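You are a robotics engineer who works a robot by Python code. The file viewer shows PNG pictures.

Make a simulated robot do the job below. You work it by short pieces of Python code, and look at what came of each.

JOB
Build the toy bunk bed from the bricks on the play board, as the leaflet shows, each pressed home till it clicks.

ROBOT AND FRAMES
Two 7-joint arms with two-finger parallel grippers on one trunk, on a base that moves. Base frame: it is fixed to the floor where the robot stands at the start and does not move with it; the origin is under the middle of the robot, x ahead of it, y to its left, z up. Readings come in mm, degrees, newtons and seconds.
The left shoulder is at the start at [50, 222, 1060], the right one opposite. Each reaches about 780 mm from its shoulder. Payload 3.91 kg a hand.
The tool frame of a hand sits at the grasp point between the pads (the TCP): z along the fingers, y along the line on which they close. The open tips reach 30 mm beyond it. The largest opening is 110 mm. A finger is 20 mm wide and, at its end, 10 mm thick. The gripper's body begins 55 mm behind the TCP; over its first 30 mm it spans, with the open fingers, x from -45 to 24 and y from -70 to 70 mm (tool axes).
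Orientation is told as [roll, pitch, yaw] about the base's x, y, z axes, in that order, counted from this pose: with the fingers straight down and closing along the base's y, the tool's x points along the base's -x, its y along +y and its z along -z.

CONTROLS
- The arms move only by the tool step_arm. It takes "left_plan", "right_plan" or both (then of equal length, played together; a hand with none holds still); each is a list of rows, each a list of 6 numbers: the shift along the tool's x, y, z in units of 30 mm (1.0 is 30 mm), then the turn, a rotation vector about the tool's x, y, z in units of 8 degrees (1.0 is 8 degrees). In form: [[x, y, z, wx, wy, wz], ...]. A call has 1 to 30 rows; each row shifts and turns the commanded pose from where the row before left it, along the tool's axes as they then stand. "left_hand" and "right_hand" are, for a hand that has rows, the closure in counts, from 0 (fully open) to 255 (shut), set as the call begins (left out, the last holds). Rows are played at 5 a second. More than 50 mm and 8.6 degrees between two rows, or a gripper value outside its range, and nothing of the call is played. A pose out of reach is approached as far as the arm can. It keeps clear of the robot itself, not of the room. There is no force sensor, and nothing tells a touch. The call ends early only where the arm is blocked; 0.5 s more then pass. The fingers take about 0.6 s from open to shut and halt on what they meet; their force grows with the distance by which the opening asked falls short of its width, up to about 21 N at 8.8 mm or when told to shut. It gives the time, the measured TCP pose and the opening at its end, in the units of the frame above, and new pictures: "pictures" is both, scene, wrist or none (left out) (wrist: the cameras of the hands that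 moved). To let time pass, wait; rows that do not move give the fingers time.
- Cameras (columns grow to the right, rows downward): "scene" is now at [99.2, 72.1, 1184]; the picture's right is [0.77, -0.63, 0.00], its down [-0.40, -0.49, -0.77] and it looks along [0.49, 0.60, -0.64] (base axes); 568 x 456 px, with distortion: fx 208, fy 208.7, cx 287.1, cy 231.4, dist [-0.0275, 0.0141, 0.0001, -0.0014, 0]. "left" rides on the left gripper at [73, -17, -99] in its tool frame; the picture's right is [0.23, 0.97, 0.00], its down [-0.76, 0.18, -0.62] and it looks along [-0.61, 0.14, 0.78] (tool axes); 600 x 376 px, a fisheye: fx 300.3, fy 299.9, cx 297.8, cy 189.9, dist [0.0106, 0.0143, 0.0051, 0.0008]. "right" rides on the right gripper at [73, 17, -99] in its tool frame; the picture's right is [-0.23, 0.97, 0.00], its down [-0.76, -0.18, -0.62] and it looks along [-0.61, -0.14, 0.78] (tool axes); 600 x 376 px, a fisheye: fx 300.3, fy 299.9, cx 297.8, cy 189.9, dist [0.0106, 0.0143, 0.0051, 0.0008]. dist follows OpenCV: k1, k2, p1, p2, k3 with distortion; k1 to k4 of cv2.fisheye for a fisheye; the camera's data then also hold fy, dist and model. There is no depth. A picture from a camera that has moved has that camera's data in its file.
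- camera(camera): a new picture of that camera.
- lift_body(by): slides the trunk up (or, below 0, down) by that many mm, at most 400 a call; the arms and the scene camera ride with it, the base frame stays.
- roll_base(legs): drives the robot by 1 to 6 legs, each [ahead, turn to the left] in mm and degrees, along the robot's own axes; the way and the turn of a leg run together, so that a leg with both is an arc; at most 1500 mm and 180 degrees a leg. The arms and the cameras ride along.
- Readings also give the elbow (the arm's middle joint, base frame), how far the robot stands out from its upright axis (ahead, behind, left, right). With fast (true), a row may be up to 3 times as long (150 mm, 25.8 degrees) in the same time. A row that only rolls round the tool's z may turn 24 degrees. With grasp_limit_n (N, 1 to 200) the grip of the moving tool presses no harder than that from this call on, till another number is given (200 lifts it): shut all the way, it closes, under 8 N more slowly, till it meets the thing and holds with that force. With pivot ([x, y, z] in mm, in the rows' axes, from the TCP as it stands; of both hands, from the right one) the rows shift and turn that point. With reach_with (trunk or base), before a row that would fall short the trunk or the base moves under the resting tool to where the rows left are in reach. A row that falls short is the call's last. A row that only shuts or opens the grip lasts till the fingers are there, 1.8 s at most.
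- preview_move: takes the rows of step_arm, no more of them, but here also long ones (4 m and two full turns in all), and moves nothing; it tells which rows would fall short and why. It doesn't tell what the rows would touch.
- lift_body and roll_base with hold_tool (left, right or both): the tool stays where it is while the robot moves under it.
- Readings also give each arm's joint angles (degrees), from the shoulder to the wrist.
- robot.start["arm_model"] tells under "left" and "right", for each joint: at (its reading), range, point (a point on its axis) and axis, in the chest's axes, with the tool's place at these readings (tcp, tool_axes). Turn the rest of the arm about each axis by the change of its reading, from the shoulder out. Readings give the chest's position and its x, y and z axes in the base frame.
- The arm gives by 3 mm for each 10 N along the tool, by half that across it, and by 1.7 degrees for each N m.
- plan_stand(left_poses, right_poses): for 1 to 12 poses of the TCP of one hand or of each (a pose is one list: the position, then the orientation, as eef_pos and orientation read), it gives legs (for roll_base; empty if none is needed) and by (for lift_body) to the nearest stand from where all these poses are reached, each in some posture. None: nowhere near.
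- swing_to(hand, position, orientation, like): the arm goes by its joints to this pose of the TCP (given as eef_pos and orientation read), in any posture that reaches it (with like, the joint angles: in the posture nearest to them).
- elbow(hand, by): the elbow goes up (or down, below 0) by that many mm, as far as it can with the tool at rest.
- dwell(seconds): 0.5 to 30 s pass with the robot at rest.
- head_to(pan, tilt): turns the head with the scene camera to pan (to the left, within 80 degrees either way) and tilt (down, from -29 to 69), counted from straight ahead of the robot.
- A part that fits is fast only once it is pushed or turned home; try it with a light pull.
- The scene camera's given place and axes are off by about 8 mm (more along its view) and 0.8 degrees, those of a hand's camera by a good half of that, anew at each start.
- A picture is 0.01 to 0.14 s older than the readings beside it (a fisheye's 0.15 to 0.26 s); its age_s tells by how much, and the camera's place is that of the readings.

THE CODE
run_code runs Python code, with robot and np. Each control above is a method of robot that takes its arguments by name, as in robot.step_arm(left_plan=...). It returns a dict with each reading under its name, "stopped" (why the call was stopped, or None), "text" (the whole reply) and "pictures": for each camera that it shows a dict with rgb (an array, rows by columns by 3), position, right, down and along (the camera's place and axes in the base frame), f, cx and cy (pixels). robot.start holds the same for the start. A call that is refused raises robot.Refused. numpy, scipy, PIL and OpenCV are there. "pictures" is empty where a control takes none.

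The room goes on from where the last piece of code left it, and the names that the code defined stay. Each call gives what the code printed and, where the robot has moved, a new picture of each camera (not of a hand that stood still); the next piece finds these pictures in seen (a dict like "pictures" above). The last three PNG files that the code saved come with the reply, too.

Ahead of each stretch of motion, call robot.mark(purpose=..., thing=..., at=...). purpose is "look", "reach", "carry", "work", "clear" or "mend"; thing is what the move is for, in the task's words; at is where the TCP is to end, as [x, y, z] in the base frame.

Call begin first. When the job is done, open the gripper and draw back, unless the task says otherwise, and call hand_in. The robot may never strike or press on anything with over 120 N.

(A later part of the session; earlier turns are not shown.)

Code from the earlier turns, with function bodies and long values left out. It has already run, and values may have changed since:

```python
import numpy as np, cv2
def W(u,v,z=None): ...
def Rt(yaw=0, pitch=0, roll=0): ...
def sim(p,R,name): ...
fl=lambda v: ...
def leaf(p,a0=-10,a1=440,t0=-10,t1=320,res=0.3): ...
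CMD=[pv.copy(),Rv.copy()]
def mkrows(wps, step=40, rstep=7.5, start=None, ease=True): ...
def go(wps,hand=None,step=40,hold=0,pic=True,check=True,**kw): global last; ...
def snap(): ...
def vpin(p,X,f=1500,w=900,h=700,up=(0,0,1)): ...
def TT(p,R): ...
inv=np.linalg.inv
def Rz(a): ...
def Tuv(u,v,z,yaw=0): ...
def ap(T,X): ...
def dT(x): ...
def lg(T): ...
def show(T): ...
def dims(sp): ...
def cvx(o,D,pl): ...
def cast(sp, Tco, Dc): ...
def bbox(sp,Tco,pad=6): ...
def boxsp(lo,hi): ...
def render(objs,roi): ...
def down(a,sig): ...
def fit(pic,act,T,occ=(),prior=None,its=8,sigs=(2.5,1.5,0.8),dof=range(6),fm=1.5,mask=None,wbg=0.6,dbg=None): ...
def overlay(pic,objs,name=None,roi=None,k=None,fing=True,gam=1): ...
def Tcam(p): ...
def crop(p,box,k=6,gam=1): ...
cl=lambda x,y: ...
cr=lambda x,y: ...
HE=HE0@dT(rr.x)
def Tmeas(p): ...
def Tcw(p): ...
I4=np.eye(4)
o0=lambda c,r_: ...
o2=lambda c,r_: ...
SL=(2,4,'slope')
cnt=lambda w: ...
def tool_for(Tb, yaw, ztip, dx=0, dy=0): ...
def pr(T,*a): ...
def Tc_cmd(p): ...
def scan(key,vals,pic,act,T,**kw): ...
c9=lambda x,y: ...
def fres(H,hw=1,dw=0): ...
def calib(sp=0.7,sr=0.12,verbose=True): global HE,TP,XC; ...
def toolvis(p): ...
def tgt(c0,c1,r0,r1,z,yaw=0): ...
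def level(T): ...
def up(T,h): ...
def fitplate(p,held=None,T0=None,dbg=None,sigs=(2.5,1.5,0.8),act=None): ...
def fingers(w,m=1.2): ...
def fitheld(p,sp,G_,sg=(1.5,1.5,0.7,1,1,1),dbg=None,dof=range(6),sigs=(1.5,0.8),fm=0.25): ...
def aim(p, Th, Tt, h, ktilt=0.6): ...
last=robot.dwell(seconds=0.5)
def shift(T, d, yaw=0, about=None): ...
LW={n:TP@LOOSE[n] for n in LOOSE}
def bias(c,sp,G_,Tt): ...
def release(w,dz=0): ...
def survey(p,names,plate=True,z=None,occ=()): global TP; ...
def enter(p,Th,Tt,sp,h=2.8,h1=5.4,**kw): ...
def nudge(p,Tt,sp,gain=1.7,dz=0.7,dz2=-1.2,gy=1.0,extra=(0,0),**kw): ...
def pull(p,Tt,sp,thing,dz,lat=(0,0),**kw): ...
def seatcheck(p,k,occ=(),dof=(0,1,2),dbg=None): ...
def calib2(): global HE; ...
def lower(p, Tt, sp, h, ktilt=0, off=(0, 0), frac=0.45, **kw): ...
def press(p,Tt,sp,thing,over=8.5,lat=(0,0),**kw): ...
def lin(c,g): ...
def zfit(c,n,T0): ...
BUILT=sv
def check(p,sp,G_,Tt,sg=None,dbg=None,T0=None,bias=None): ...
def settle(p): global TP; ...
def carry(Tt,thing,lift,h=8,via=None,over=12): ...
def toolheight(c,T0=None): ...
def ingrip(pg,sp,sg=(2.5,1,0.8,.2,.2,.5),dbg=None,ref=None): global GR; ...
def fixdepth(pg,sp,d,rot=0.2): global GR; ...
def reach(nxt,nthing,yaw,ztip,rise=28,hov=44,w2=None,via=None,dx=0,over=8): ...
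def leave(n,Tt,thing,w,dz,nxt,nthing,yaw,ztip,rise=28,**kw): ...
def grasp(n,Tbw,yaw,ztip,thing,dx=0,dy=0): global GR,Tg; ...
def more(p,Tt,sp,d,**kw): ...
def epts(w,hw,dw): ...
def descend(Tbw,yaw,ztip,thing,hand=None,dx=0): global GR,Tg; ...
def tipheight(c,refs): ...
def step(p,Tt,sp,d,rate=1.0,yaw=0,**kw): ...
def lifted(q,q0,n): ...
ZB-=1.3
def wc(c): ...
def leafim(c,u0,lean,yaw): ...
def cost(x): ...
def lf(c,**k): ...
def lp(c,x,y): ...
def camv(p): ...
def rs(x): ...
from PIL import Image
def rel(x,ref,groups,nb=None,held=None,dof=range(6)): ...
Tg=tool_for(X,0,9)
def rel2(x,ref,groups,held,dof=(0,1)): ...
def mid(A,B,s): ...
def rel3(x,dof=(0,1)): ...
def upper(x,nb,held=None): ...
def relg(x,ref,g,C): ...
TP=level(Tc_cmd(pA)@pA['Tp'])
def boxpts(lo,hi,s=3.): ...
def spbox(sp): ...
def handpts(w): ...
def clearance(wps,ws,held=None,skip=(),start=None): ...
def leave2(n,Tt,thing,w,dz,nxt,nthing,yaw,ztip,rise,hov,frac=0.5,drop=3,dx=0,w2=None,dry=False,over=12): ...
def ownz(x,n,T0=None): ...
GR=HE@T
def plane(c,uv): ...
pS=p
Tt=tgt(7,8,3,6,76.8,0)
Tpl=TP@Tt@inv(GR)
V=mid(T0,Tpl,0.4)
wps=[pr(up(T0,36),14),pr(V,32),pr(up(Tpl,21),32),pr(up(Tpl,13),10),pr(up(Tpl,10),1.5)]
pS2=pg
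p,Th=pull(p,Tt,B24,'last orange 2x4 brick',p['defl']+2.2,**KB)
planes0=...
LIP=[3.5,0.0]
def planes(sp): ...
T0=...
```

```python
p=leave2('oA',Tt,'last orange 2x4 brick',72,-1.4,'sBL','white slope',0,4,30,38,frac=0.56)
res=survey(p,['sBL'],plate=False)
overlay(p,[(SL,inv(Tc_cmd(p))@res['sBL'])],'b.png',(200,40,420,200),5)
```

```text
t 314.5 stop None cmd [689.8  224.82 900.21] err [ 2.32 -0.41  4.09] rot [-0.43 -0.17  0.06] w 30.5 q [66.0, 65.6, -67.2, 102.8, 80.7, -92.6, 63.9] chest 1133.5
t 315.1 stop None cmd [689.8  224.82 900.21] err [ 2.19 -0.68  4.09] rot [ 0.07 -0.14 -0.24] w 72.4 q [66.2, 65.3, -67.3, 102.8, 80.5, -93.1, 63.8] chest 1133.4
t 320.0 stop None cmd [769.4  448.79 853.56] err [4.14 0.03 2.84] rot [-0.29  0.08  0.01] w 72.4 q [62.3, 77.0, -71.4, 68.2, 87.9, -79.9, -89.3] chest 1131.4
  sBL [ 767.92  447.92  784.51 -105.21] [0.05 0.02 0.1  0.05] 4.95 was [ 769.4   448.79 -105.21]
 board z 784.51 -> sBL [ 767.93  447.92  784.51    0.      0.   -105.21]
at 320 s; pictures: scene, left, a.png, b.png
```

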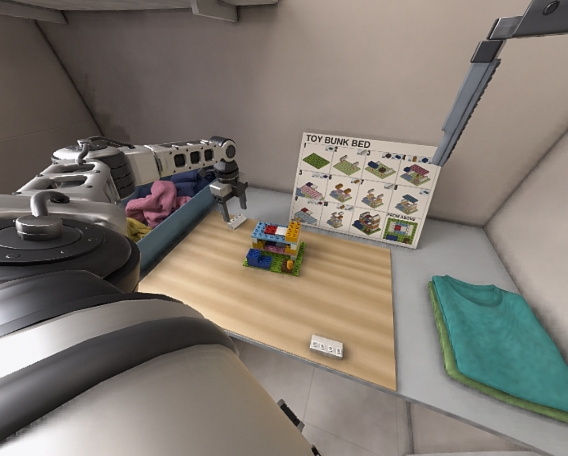

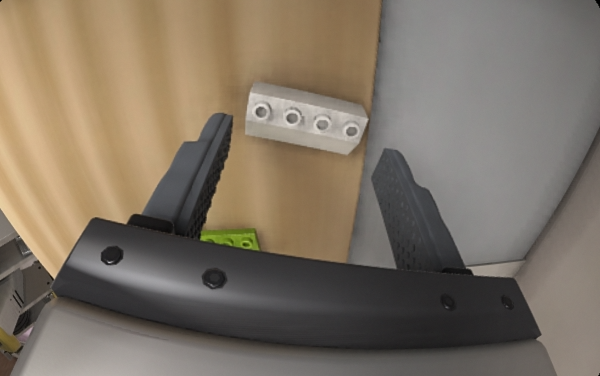

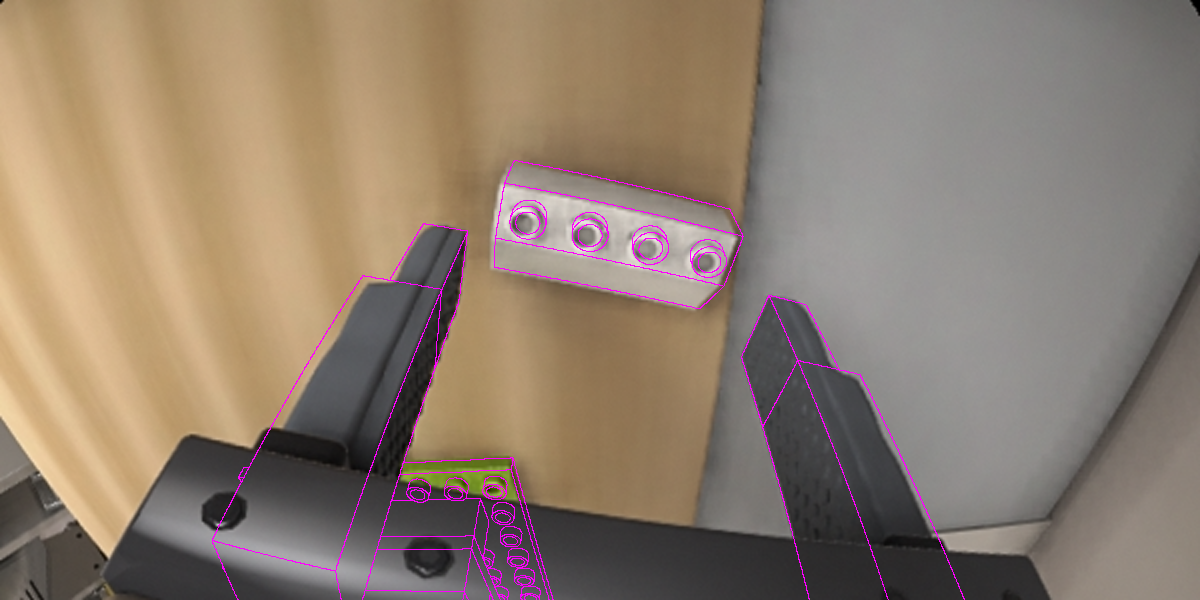

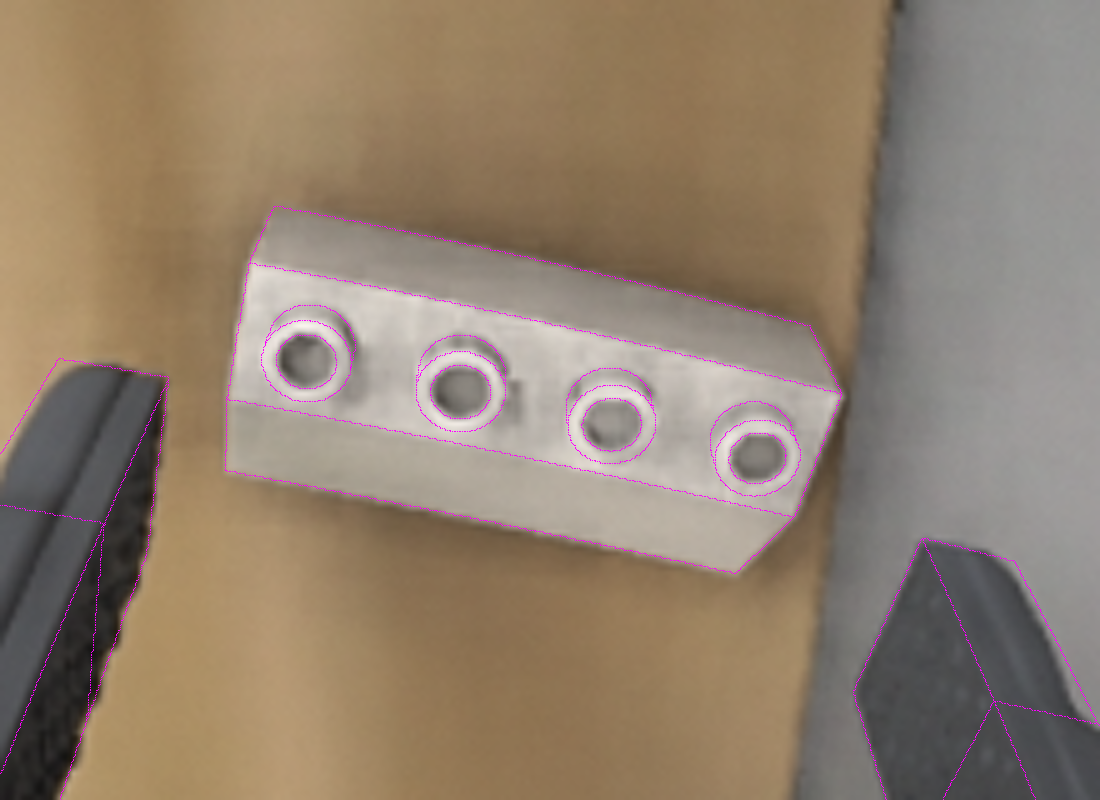

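```python
pg=grasp('sBL',res['sBL'],0,5,'white slope')
ingrip(pg,SL,sg=(2.5,1,1.2,.3,.3,.5),dbg='b.png',ref=['plate'])
Tt=tgt(7,8,3,6,96.0,-90)
Tpl=TP@Tt@inv(GR);T0=TT(*CMD)
V=mid(T0,Tpl,0.33);V[:3,:3]=Rz(6)@T0[:3,:3];V[2,3]=Tpl[2,3]+16
wps=[pr(up(T0,50),17),pr(V,30),pr(up(Tpl,16),32),pr(up(Tpl,11),11),pr(up(Tpl,8),1.5)]
clearance(wps,[63],(SL,GR),skip=('sBL',))
```

```text
t 321.1 stop None cmd [767.93 447.92 819.51] err [ 3.72 -1.84  2.49] rot [-0.41  0.01 -0.19] w 72.4 q [58.4, 75.2, -72.3, 66.4, 88.4, -74.9, -89.7] chest 1131.4
t 321.9 stop None cmd [767.93 447.92 819.51] err [ 3.67 -1.93  2.49] rot [-0.41  0.01 -0.19] w 62.8 q [58.4, 75.2, -72.3, 66.4, 88.4, -74.9, -89.7] chest 1131.4
 held vs expected [-0.68  0.    0.08  0.13 -0.36  0.09] sd [0.07 0.07 0.09 0.16 0.09 0.09] rms 5.29
 in tool [ 0.68  0.   34.92]
numpy/_core/fromnumeric.py:3860: RuntimeWarning: Mean of empty slice.
  return _methods._mean(a, axis=axis, dtype=dtype,
numpy/_core/_methods.py:144: RuntimeWarning: invalid value encountered in divide
  ret = ret.dtype.type(ret / rcount)
numpy/_core/_methods.py:144: RuntimeWarning: invalid value encountered in scalar divide
  ret = ret.dtype.type(ret / rcount)
<string>:62: RuntimeWarning: invalid value encountered in scalar divide
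Traceback (most recent call last):
  File "code189", line 2, in <module>
    ingrip(pg,SL,sg=(2.5,1,1.2,.3,.3,.5),dbg='b.png',ref=['plate'])
    ~~~~~~^^^^^^^^^^^^^^^^^^^^^^^^^^^^^^^^^^^^^^^^^^^^^^^^^^^^^^^^^
  File "code73", line 10, in ingrip
    T2,i=fit(pg,BUILT if n=='plate' else [(SPEC[n],I4)],T0,sigs=(2.5,1.5,0.8),its=7,prior=(T0,[5,5,3,0.15,0.15,3]),occ=[(sp,T)])
         ~~~^^^^^^^^^^^^^^^^^^^^^^^^^^^^^^^^^^^^^^^^^^^^^^^^^^^^^^^^^^^^^^^^^^^^^^^^^^^^^^^^^^^^^^^^^^^^^^^^^^^^^^^^^^^^^^^^^^^^
ValueError: need at least one array to stack
at 322 s; pictures: scene, left, b.png
```

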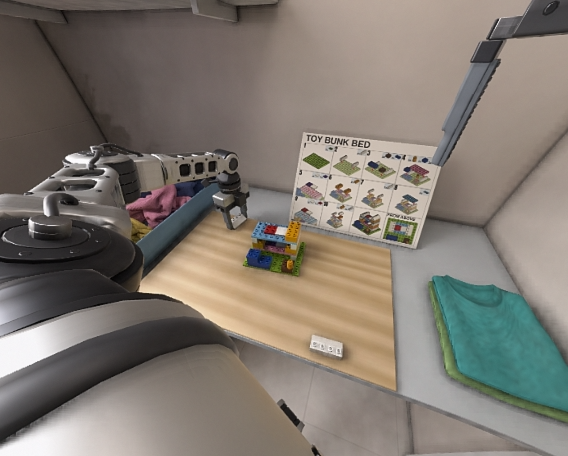

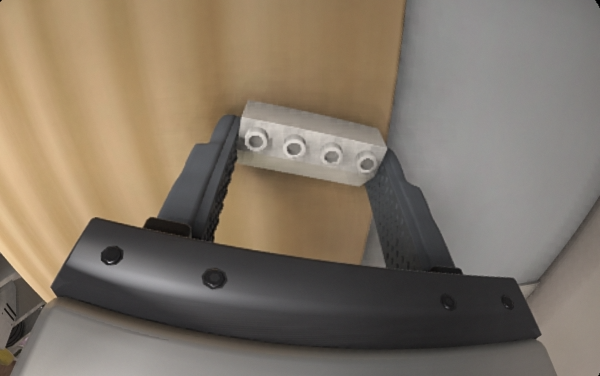

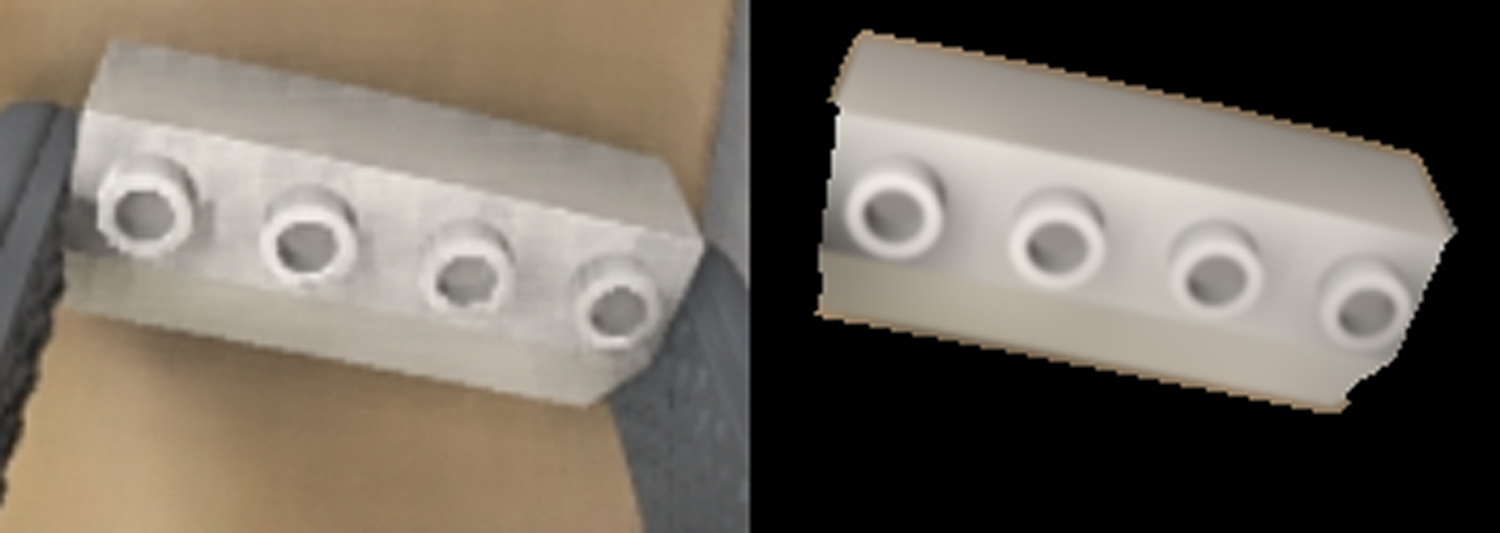

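```python
Tt=tgt(7,8,3,6,96.0,-90)
Tpl=TP@Tt@inv(GR);T0=TT(*CMD)
V=mid(T0,Tpl,0.33);V[:3,:3]=Rz(6)@T0[:3,:3];V[2,3]=Tpl[2,3]+16
wps=[pr(up(T0,50),17),pr(V,30),pr(up(Tpl,16),32),pr(up(Tpl,11),11),pr(up(Tpl,8),1.5)]
clearance(wps,[63],(SL,GR),skip=('sBL',))
```

```text
leg to [768. 448. 870.] clear (np.float64(74.6), 'built14', np.float64(0.0))
  leg to [742. 374. 932.] clear (np.float64(39.0), 'built14', np.float64(1.0))
  leg to [688. 225. 932.] clear (np.float64(11.6), 'built17', np.float64(0.98))
  leg to [688. 225. 927.] clear (np.float64(6.6), 'built17', np.float64(1.0))
  leg to [688. 225. 924.] clear (np.float64(3.6), 'built17', np.float64(1.0))
at 322 s; pictures: none, as the robot has not moved
```

```python
robot.mark(purpose='carry',thing='white slope',at=fl(Tpl[:3,3]))
p=go(wps,hold=3)
KS=dict(sg=(0.7,0.5,0.5,0.2,0.2,0.3),bias=np.zeros(6))
Th=check(p,SL,GR,Tt,**KS)
overlay(p,[(sp,p['Tp']@L_) for sp,L_ in BUILT]+[(SL,Th)],'a.png',(100,0,500,280),3)
```

```text
t 325.6 stop None cmd [688.44 224.54 924.48] err [3.05 0.62 3.12] rot [-0.07  0.26 -0.24] w 62.8 q [70.8, 65.9, -68.6, 103.0, 83.5, -95.8, -26.2] chest 1131.0
 plate fit sd [0.04 0.06 0.07 0.04 0.04 0.02] rms 5.24 | tool vis-cmd [-0.03  1.79  0.75] [-0.09  0.24 -0.26]
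 held vs expected [ 0.03  0.14 -0.02  0.15  0.14  0.05] sd [0.05 0.05 0.09 0.13 0.09 0.08] rms 4.49
 PART vs SEAT [-1.72  0.06  8.73 -0.09  0.06 -0.22]
at 326 s; pictures: scene, left, a.png
```

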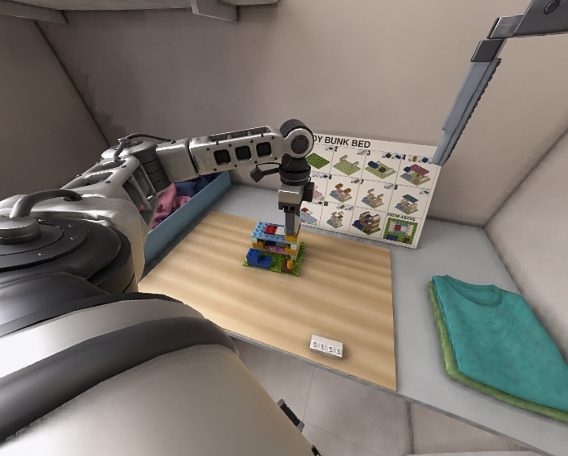

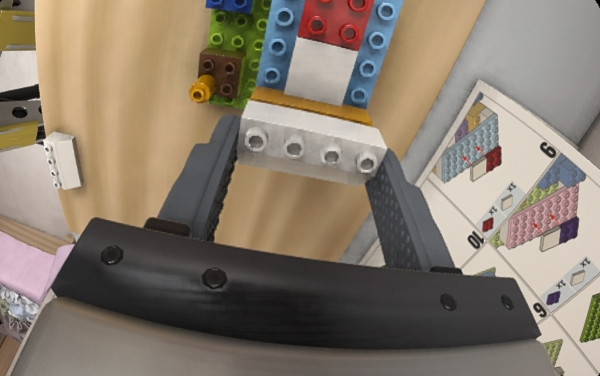

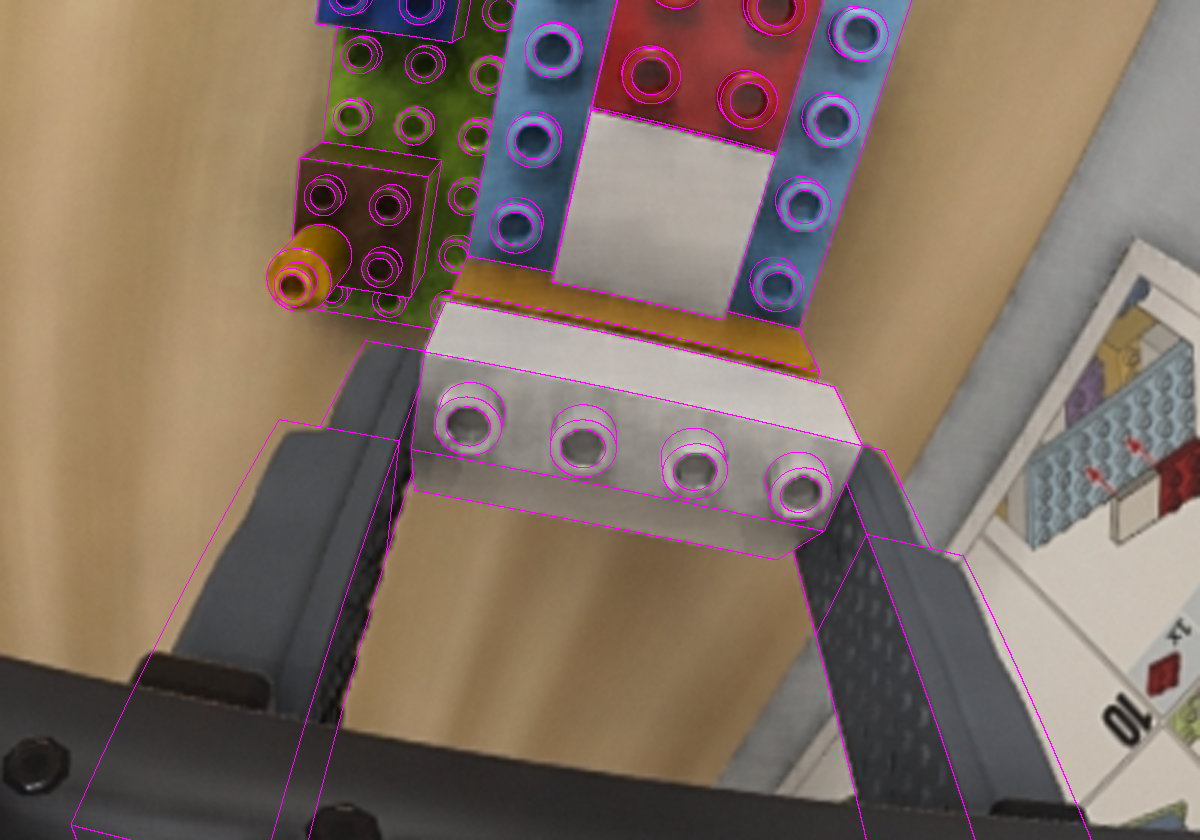

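```python
GR=HE@p['Thraw']
p=lower(p,Tt,SL,3.0,frac=0.35,off=(0,0.55),**KS)
```

```text
t 327.3 stop None cmd [689.04 222.86 918.74] err [ 2.25 -0.39  2.86] rot [-0.07  0.16 -0.46] w 62.8 q [70.3, 65.4, -68.8, 102.8, 83.0, -95.2, -25.9] chest 1131.0
 plate fit sd [0.04 0.06 0.07 0.04 0.04 0.02] rms 5.32 | tool vis-cmd [-0.37  1.25  1.23] [-0.14  0.28 -0.23]
 held vs expected [-0.01  0.03 -0.02  0.09  0.04  0.06] sd [0.05 0.06 0.09 0.13 0.1  0.08] rms 4.55
 PART vs SEAT [ 0.54  0.2   3.46 -0.05  0.06  0.1 ]
at 327 s; pictures: scene, left
```

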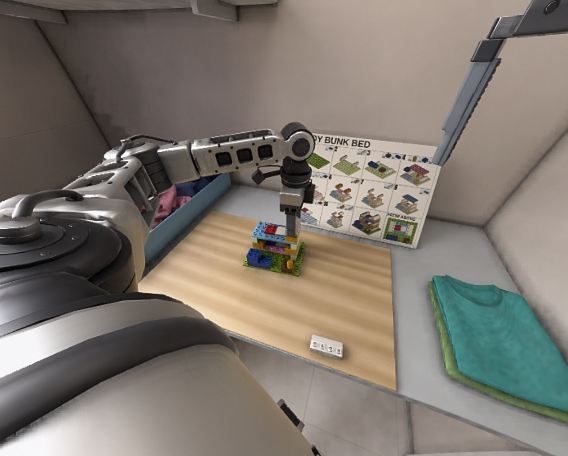

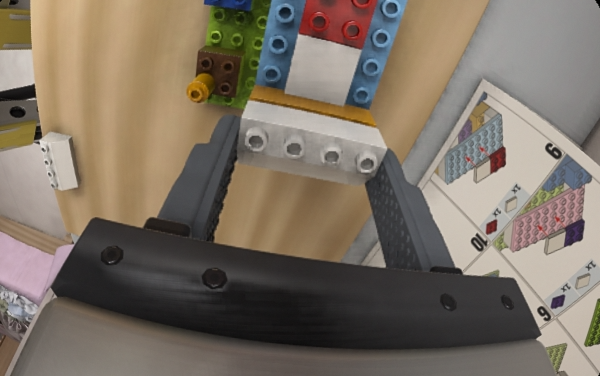

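```python
p=step(p,Tt,SL,[0,0.45,-0.7],1.0,**KS)
```

```text
t 328.2 stop None cmd [689.01 223.31 918.04] err [ 2.27 -0.84  3.36] rot [-0.07  0.16 -0.46] w 62.8 q [70.3, 65.4, -68.8, 102.8, 82.9, -95.1, -25.9] chest 1131.0
 plate fit sd [0.04 0.06 0.07 0.04 0.04 0.02] rms 5.82 | tool vis-cmd [-0.36  0.78  1.71] [-0.14  0.23 -0.19]
 held vs expected [-0.01  0.03 -0.02  0.09  0.04  0.06] sd [0.05 0.06 0.09 0.13 0.1  0.08] rms 4.95
 PART vs SEAT [0.56 0.22 3.23 0.   0.06 0.13]
at 328 s; pictures: scene
```

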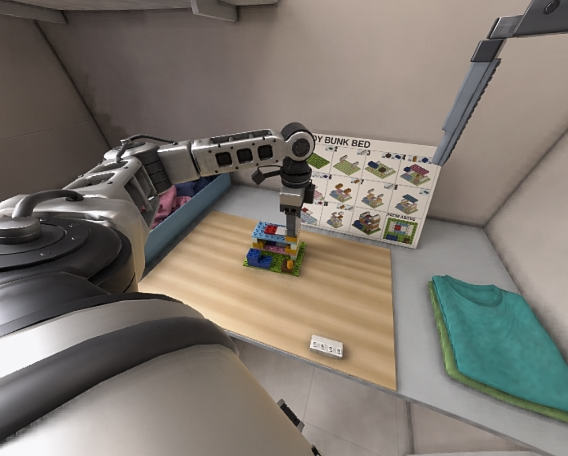

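```python
p=press(p,Tt,SL,'white slope',9.2,**KS);pp=p
```

```text
t 329.9 stop None cmd [689.01 223.31 905.61] err [ 2.26  0.28 11.69] rot [-0.04 -0.24 -0.36] w 62.8 q [69.6, 65.5, -68.9, 102.8, 82.3, -94.3, -25.8] chest 1131.8
 plate fit sd [0.04 0.06 0.06 0.04 0.03 0.02] rms 6.17 | tool vis-cmd [-0.75  0.9  10.54] [-0.32 -0.27 -0.12]
 held vs expected [-0.08 -0.03  0.09  0.09 -0.05  0.01] sd [0.05 0.06 0.09 0.13 0.1  0.08] rms 4.86
 PART vs SEAT [ 0.48  0.08 -0.26  0.49 -0.25  0.16]
 force about 29 N
at 330 s; pictures: scene, left
```

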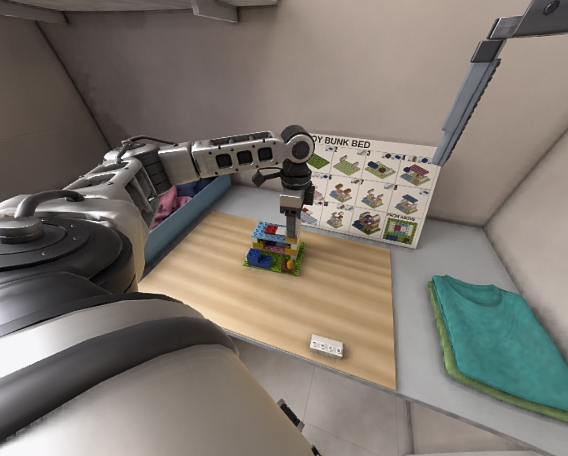

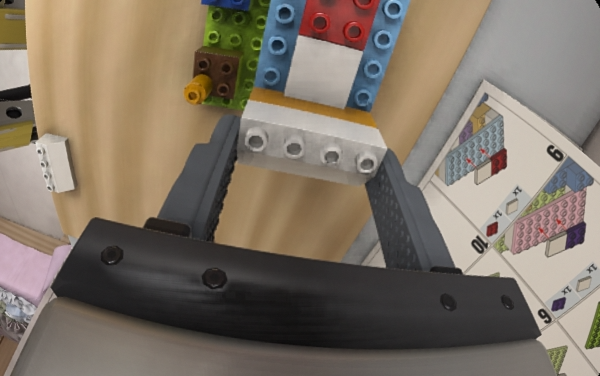

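```python
p=more(p,Tt,SL,1.4,**KS)
Image.fromarray(p['rgb'][70:200,220:410]).resize((1330,910),Image.BICUBIC).save('b.png')
```

```text
t 330.8 stop None cmd [689.01 223.31 904.21] err [ 2.22  0.41 13.09] rot [-0.24 -0.25 -0.16] w 62.8 q [69.5, 65.6, -68.8, 102.8, 82.3, -94.1, -25.9] chest 1131.8
 plate fit sd [0.04 0.06 0.06 0.04 0.03 0.02] rms 5.77 | tool vis-cmd [-0.77  0.99 11.89] [-0.49 -0.31 -0.12]
 held vs expected [-0.06 -0.01  0.07  0.09 -0.1   0.04] sd [0.05 0.06 0.09 0.13 0.1  0.08] rms 4.67
 PART vs SEAT [ 0.51  0.09 -0.32  0.52 -0.46  0.18]
 force 34 tool went down 0.05
at 331 s; pictures: scene, b.png
```

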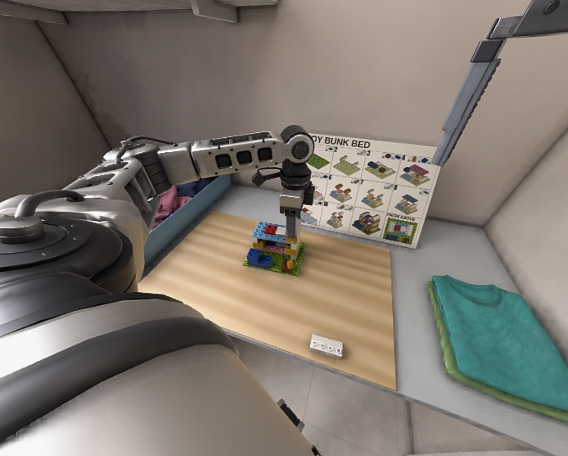

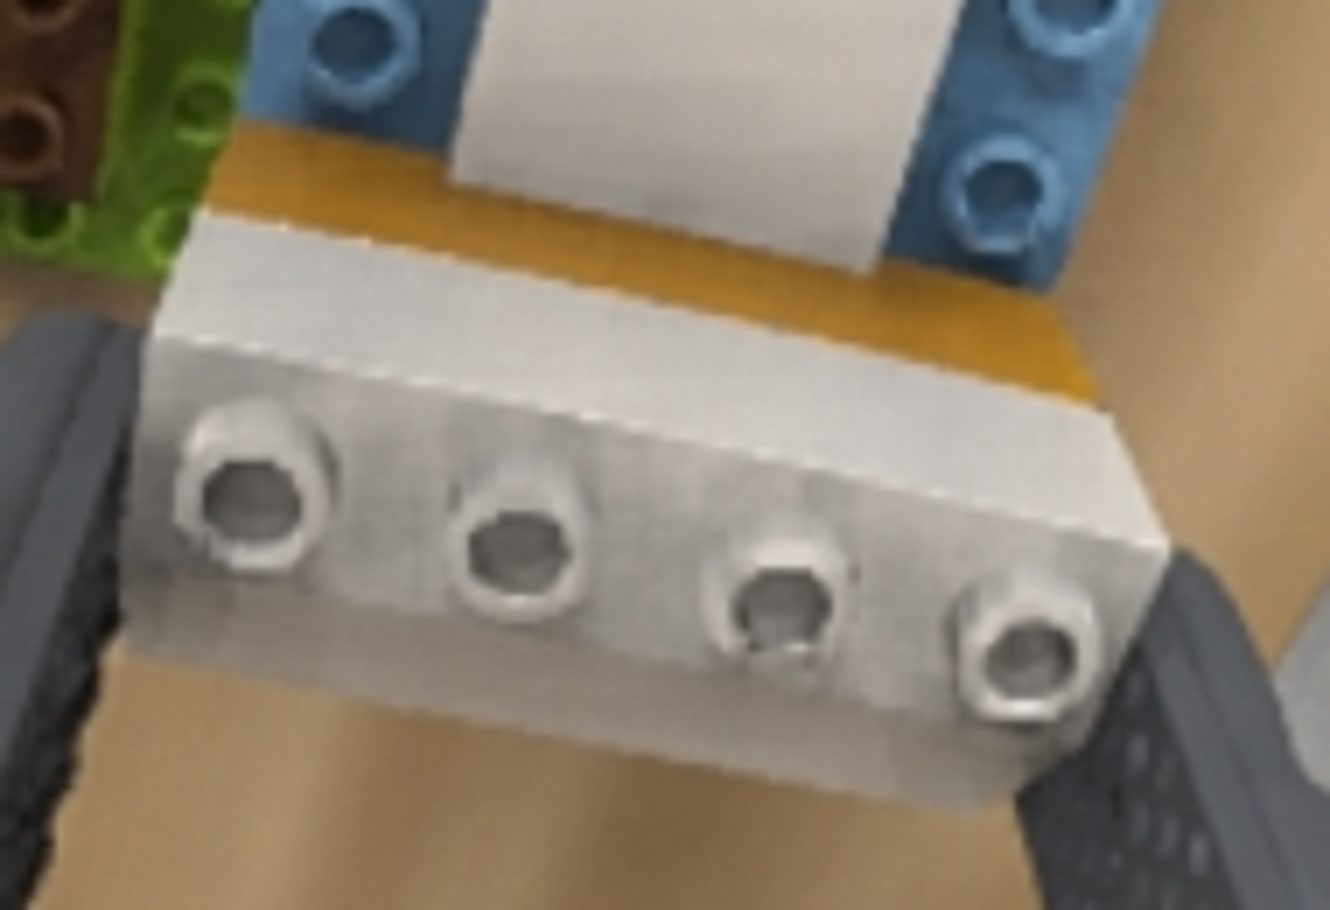

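```python
pp=p
p,Th=pull(p,Tt,SL,'white slope',p['defl']+2.6,**KS)
T0=inv(Tc_cmd(p))@LW['sF'];T,i=fit(p,[(SL,I4)],T0,dof=(0,1,5),sigs=(2.5,1.5,0.8),prior=(T0,[4,4,2,1,1,4]));print(show(Tc_cmd(p)@T),i['sd'],i['rms'])
leave2('sBL',Tt,'white slope',74,-1.3,'sF','last white slope',180,5,28,38,frac=0.45,dry=True)
Th_=tool_for(LW['sF'],180,5);print(robot.preview_move(left_plan=mkrows([pr(up(TT(*CMD),28)),pr(up(Th_,40)),pr(Th_)]))['text'])
```

```text
t 332.5 stop None cmd [689.01 223.31 917.  ] err [ 1.83 -1.29  2.7 ] rot [-0.26  0.05 -0.46] w 62.8 q [69.7, 65.5, -68.6, 103.1, 82.7, -94.8, -25.7] chest 1131.6
 plate fit sd [0.04 0.06 0.06 0.04 0.03 0.02] rms 5.86 | tool vis-cmd [-0.74  0.98 -0.87] [-0.47 -0.26 -0.12]
 held vs expected [-0.04 -0.    0.04  0.08 -0.04  0.02] sd [0.05 0.06 0.09 0.13 0.1  0.08] rms 4.7
 PART vs SEAT [ 0.52  0.1  -0.32  0.47 -0.38  0.17]
 plate lifted [0.05 0.04 1.35 0.48 0.23 0.12]
[457.31  89.78 785.56  -0.     0.     0.66] [0.11 0.13 0.   0.   0.   0.17] 5.72
  leg to [689. 223. 944.] clear (np.float64(4.4), 'built18', np.float64(0.0))
  leg to [584. 162. 941.] clear (np.float64(7.6), 'built18', np.float64(0.29))
  leg to [457.  88. 866.] clear (np.float64(26.9), 'sF', np.float64(1.0))
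  leg to [457.  88. 857.] clear (np.float64(18.1), 'sF', np.float64(1.0))
  leg to [457.  88. 854.] clear (np.float64(15.2), 'sF', np.float64(1.0))
every row is in reach
at 332 s; pictures: scene
```

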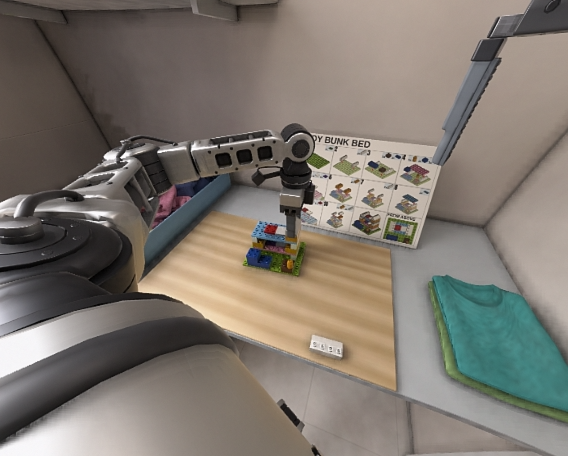

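```python
LW['sF']=level(Tc_cmd(p)@T);LW['sF'][2,3]=ZB
settle(p)
p=leave2('sBL',Tt,'white slope',74,-1.4,'sF','last white slope',180,5,34,38,frac=0.45)
res=survey(p,['sF'],plate=False)
overlay(p,[(SL,inv(Tc_cmd(p))@res['sF'])],'b.png',(200,40,420,200),5)
```

```text
t 332.9 stop None cmd [689.01 223.31 915.6 ] err [ 2.24 -1.6   3.  ] rot [-0.26  0.05 -0.46] w 62.8 q [69.6, 65.5, -68.6, 103.1, 82.6, -94.6, -25.7] chest 1131.6
t 333.5 stop None cmd [689.01 223.31 915.6 ] err [ 2.24 -1.6   3.1 ] rot [-0.26  0.05 -0.46] w 73.7 q [69.6, 65.5, -68.6, 103.0, 82.6, -94.6, -25.8] chest 1131.7
t 337.8 stop None cmd [457.31  89.78 853.56] err [ 1.87 -0.09  0.64] rot [-0.2  -0.4  -0.17] w 73.7 q [63.4, 41.2, -84.3, 134.5, 66.9, -95.1, -62.6] chest 1131.6
  sF [453.52  87.9  784.77   0.75] [0.05 0.02 0.09 0.04] 4.86 was [457.31  89.78   0.66]
 board z 784.77 -> sF [453.52  87.9  784.77  -0.     0.     0.75]
at 338 s; pictures: scene, left, a.png, b.png
```

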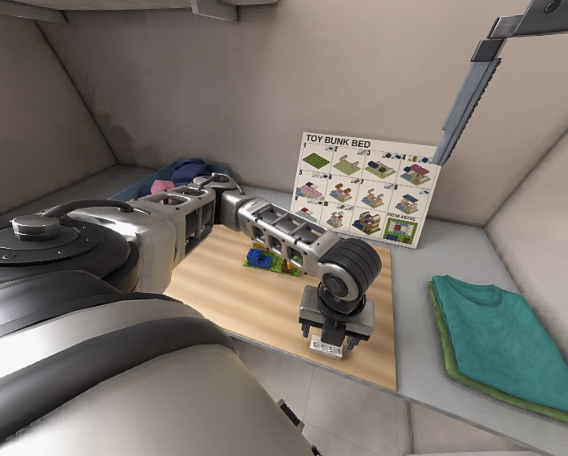

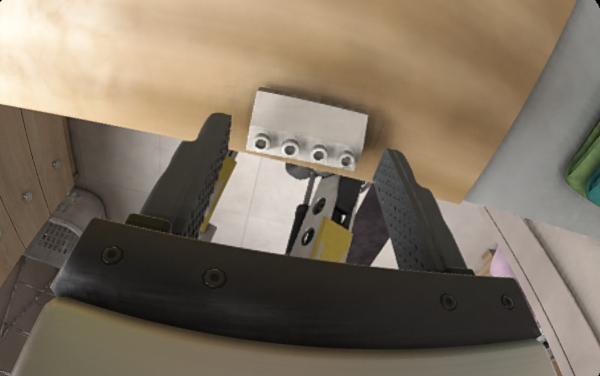

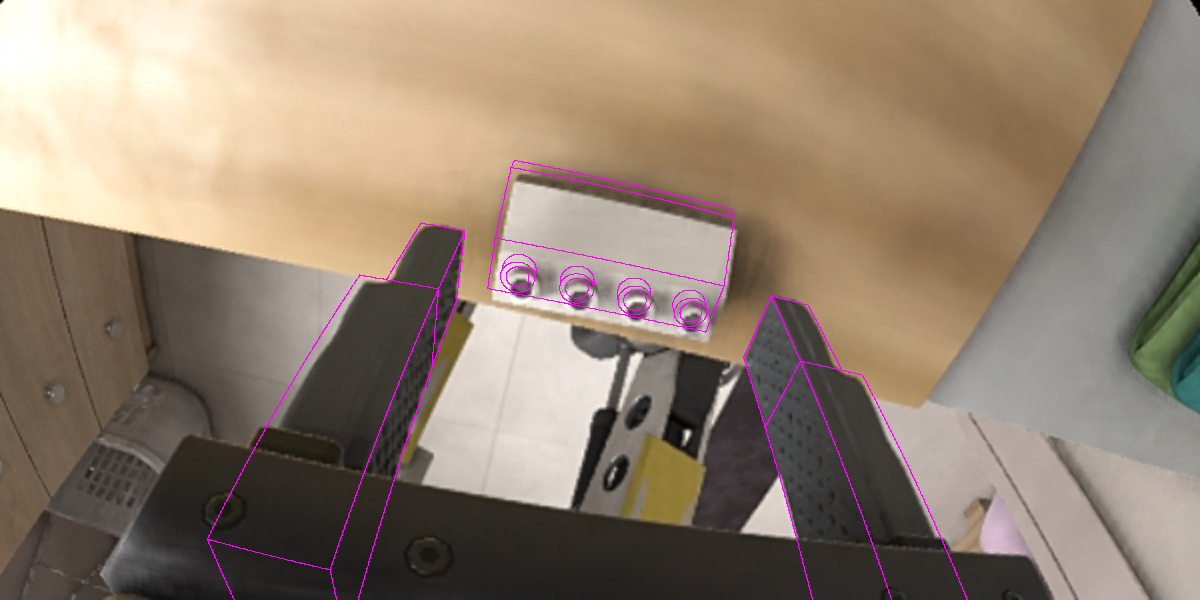

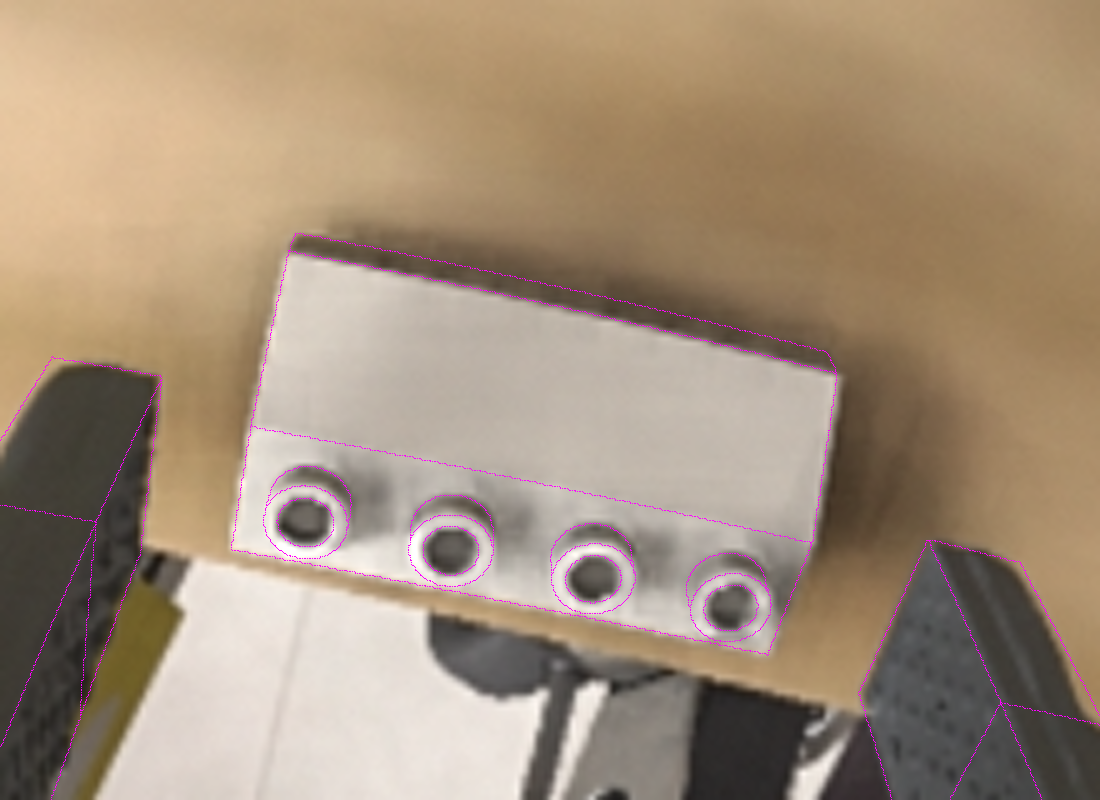

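```python
pg=grasp('sF',res['sF'],180,5,'last white slope')
ingrip(pg,SL,sg=(2.5,1,1.2,.3,.3,.5),dbg='b.png')
Tt=tgt(1,2,3,6,76.8,90)
Tpl=TP@Tt@inv(GR);T0=TT(*CMD)
V=mid(T0,Tpl,0.38);V[:3,:3]=Rz(35)@T0[:3,:3];V[2,3]=Tpl[2,3]+22
wps=[pr(up(T0,30),15),pr(V,30),pr(up(Tpl,21),30),pr(up(Tpl,15),8),pr(up(Tpl,12),1.5)]
clearance(wps,[63],(SL,GR),skip=('sF',))
print(show(Tpl))
```

```text
t 339.0 stop None cmd [453.52  87.9  819.77] err [2.1  0.4  0.93] rot [-0.2  -0.4  -0.15] w 73.7 q [59.7, 40.5, -88.0, 131.8, 60.6, -91.9, -63.5] chest 1131.6
t 340.2 stop None cmd [453.52  87.9  819.77] err [2.14 0.49 1.33] rot [-0.19 -0.4  -0.05] w 63.1 q [59.7, 40.6, -87.9, 131.9, 60.7, -92.0, -63.5] chest 1131.6
 held vs expected [-0.61 -0.29 -0.03 -0.53  0.76  0.27] sd [0.07 0.06 0.09 0.17 0.21 0.09] rms 4.69
 in tool [-0.61  0.29 35.03]
  leg to [454.  88. 850.] clear (np.float64(114.1), 'built5', np.float64(0.0))
  leg to [541. 177. 919.] clear (np.float64(75.4), 'built5', np.float64(1.0))
  leg to [683. 322. 918.] clear (np.float64(-2.6), 'built18', np.float64(0.59))
  leg to [683. 322. 912.] clear (np.float64(4.2), 'built16', np.float64(1.0))
  leg to [683. 322. 909.] clear (np.float64(1.2), 'built16', np.float64(1.0))
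[ 682.86  321.5   897.39 -179.46   -0.76   93.09]
at 340 s; pictures: scene, left, b.png
```

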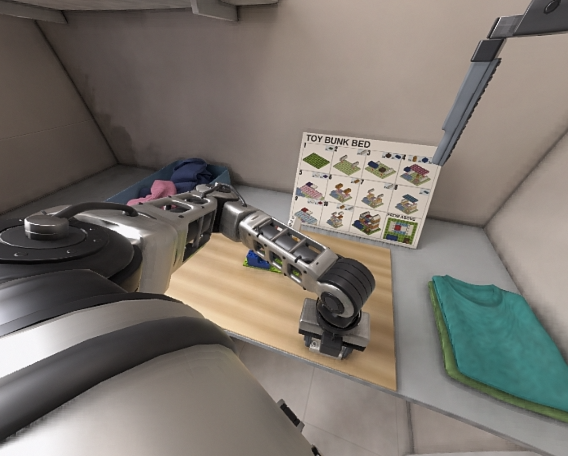

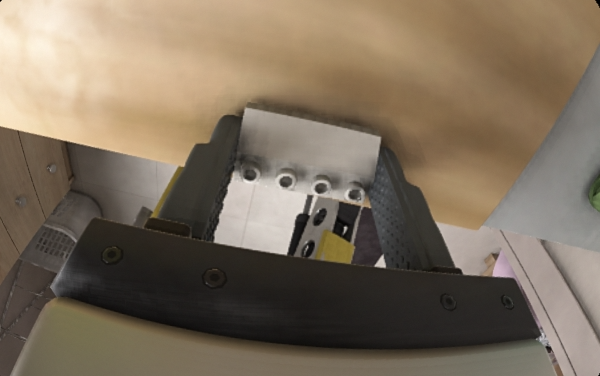

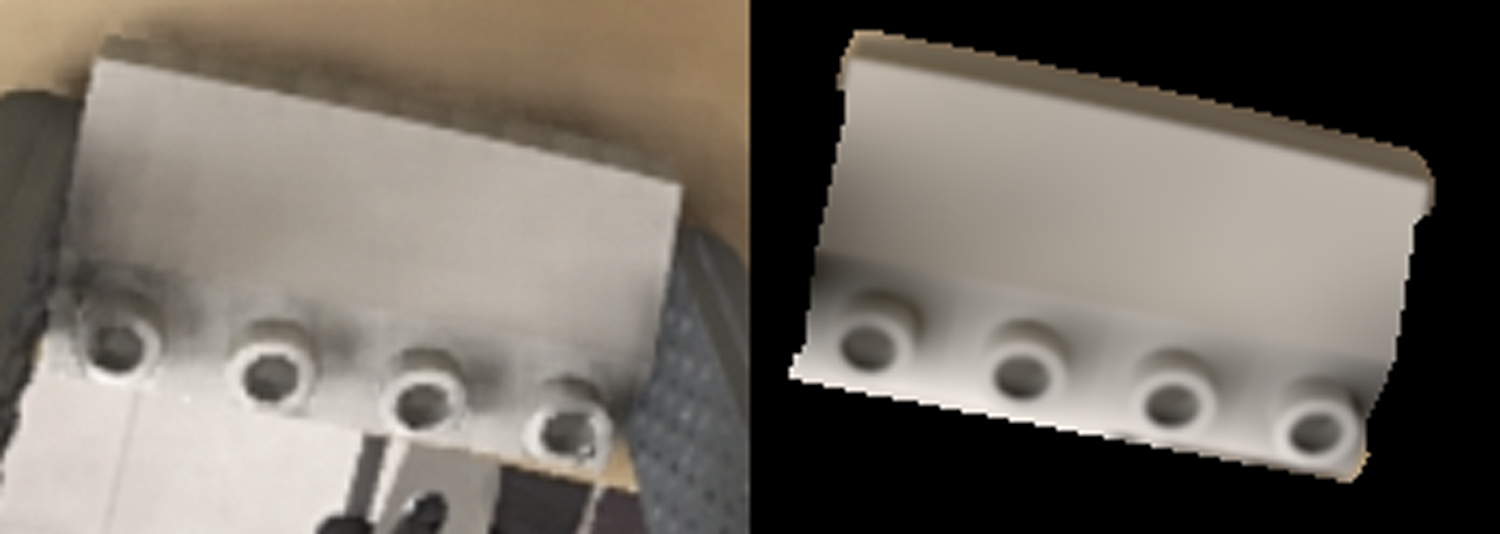

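```python
G0=inv(Tg)@res['sF'];G0[:3,3]=GR[:3,3];G0[1,3]=0.05;G0=G0@dT([0,0,0,0,0.35,0])
GR=HE@fitheld(pg,SL,G0,sg=(1,0.5,0.8,0.08,0.1,0.3),sigs=(1.5,0.8));print(GR[:3,3])
Tpl=TP@Tt@inv(GR);T0=TT(*CMD)
V=TT(W(520,225,Tpl[2,3]+15),Rz(42)@T0[:3,:3]);V2=TT(W(610,305,Tpl[2,3]+23),Rz(74)@T0[:3,:3])
wps=[pr(up(T0,30),15),pr(V,30),pr(V2,30),pr(up(Tpl,22),26),pr(up(Tpl,15),8),pr(up(Tpl,12),1.5)]
clearance(wps,[63],(SL,GR),skip=('sF',))
print(show(Tpl),len(mkrows(wps)))
```

```text
held vs expected [ 0.08 -0.11  0.02 -0.06  0.09  0.02] sd [0.05 0.04 0.08 0.07 0.1  0.05] rms 4.71
[-0.54  0.16 35.01]
  leg to [454.  88. 850.] clear (np.float64(114.1), 'built5', np.float64(0.0))
  leg to [520. 225. 912.] clear (np.float64(70.2), 'built5', np.float64(1.0))
  leg to [610. 305. 920.] clear (np.float64(19.5), 'built14', np.float64(1.0))
  leg to [683. 322. 919.] clear (np.float64(11.2), 'built16', np.float64(1.0))
  leg to [683. 322. 912.] clear (np.float64(4.2), 'built16', np.float64(1.0))
  leg to [683. 322. 909.] clear (np.float64(1.2), 'built16', np.float64(1.0))
[ 682.7   321.61  897.38 -179.94   -0.44   93.34] 19
at 340 s; pictures: none, as the robot has not moved
```

```python
robot.mark(purpose='carry',thing='last white slope',at=fl(Tpl[:3,3]))
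p=go(wps,hold=3)
KS2=dict(sg=(0.7,0.4,0.5,0.1,0.15,0.3),bias=np.zeros(6))
Th=check(p,SL,GR,Tt,**KS2)
overlay(p,[(sp,p['Tp']@L_) for sp,L_ in BUILT]+[(SL,Th)],'a.png',(100,0,500,280),3)
for k in (17,18): seatcheck(p,k,occ=[(SL,Th)],dof=(0,1))
```

```text
t 344.7 stop None cmd [682.7  321.61 909.38] err [ 2.52 -0.49  1.82] rot [-0.23 -0.27 -0.04] w 63.1 q [64.2, 81.8, -67.3, 105.6, 85.5, -88.3, -38.1] chest 1131.8
 plate fit sd [0.05 0.04 0.06 0.03 0.05 0.03] rms 5.12 | tool vis-cmd [-0.1   2.08  0.24] [-0.5  -0.38  0.25]
 held vs expected [ 0.14 -0.11 -0.02 -0.11  0.13  0.25] sd [0.03 0.03 0.05 0.08 0.09 0.05] rms 2.58
 PART vs SEAT [ 1.9  -0.34 12.23 -0.46  0.65  0.5 ]
 built 17 (4, 2, 'brick') [0.02 0.15 0.   0.   0.   0.  ] [0.08 0.19 0.   0.   0.   0.  ] 2.86
Traceback (most recent call last):
  File "code200", line 6, in <module>
    for k in (17,18): seatcheck(p,k,occ=[(SL,Th)],dof=(0,1))
                      ~~~~~~~~~^^^^^^^^^^^^^^^^^^^^^^^^^^^^^
  File "code50", line 11, in seatcheck
    T,i=fit(p,[(sp,I4)],p['Tp']@L_,occ=others+list(occ),dof=dof,sigs=(1.5,0.8),dbg=dbg);print(' built',k,sp,lg(inv(p['Tp']@L_)@T),i['sd'],i['rms'])
        ~~~^^^^^^^^^^^^^^^^^^^^^^^^^^^^^^^^^^^^^^^^^^^^^^^^^^^^^^^^^^^^^^^^^^^^^^^^^^^^
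ValueError: need at least one array to stack
at 345 s; pictures: scene, left, a.png
```

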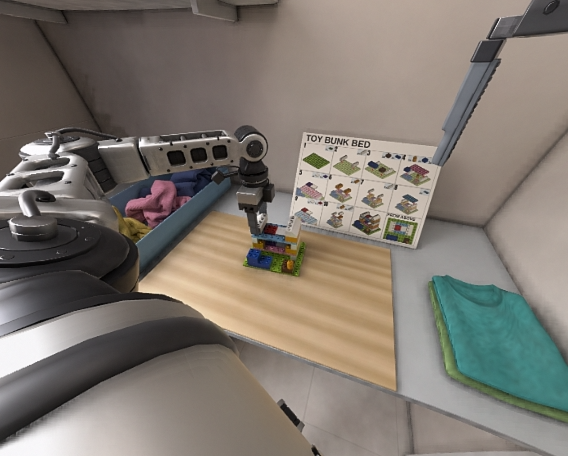

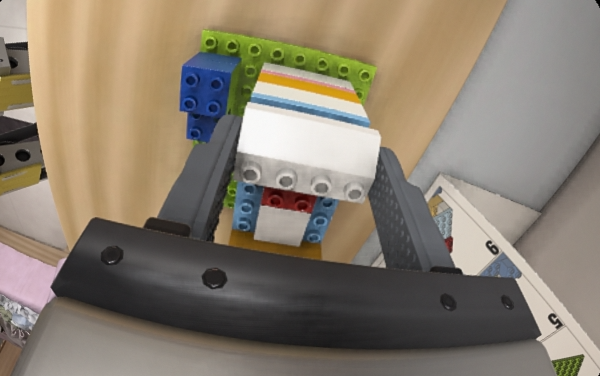

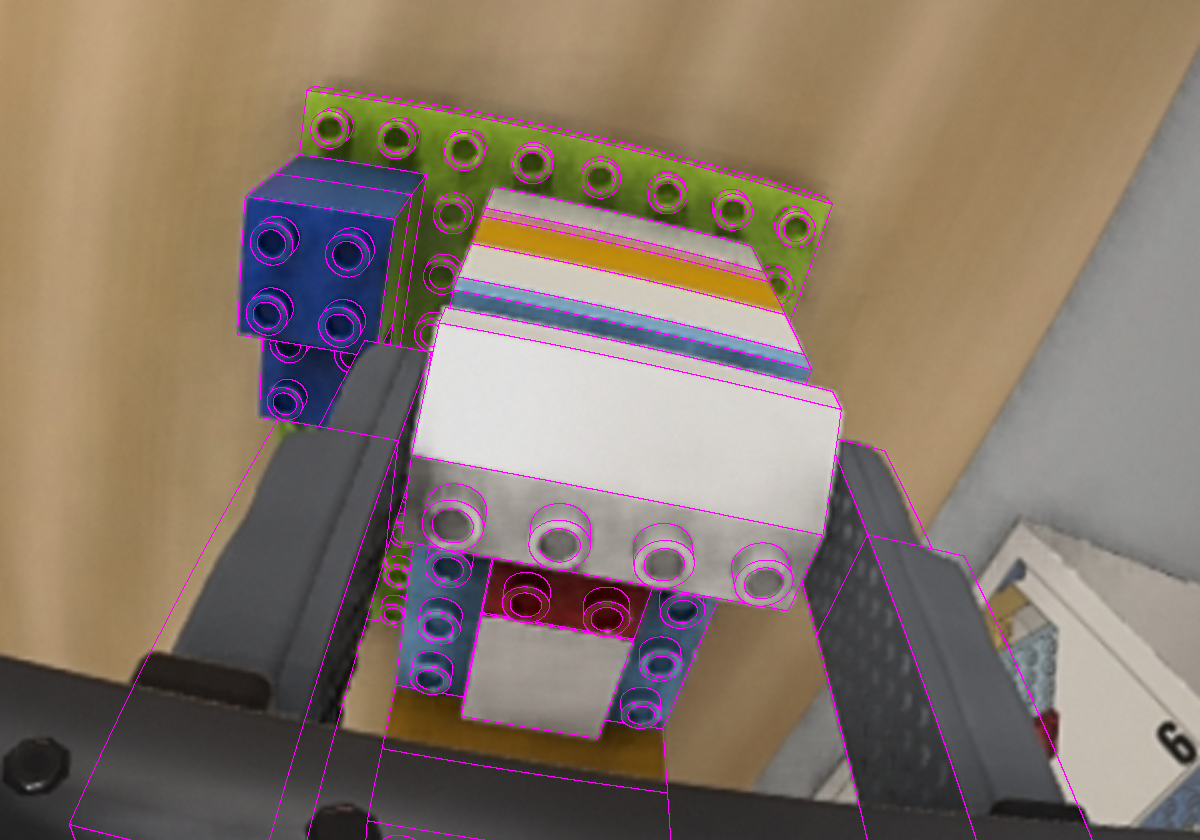

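```python
GR=HE@p['Thraw']
p=lower(p,Tt,SL,7.3,ktilt=0.8,frac=0.6,off=(0.55,-0.3),**KS2)
```

```text
t 346.2 stop None cmd [682.95 319.98 904.44] err [3.84 0.49 2.96] rot [-0.45 -0.15 -0.13] w 63.1 q [63.9, 81.0, -67.5, 104.8, 85.2, -88.6, -38.7] chest 1131.8
 plate fit sd [0.04 0.04 0.05 0.03 0.04 0.03] rms 5.72 | tool vis-cmd [0.59 2.57 0.95] [-0.72 -0.14  0.2 ]
 held vs expected [-0.01 -0.03 -0.   -0.13  0.07  0.1 ] sd [0.04 0.03 0.05 0.08 0.09 0.06] rms 2.79
 PART vs SEAT [ 0.88 -0.87  7.99  0.02  0.41  0.05]
at 346 s; pictures: scene, left
```

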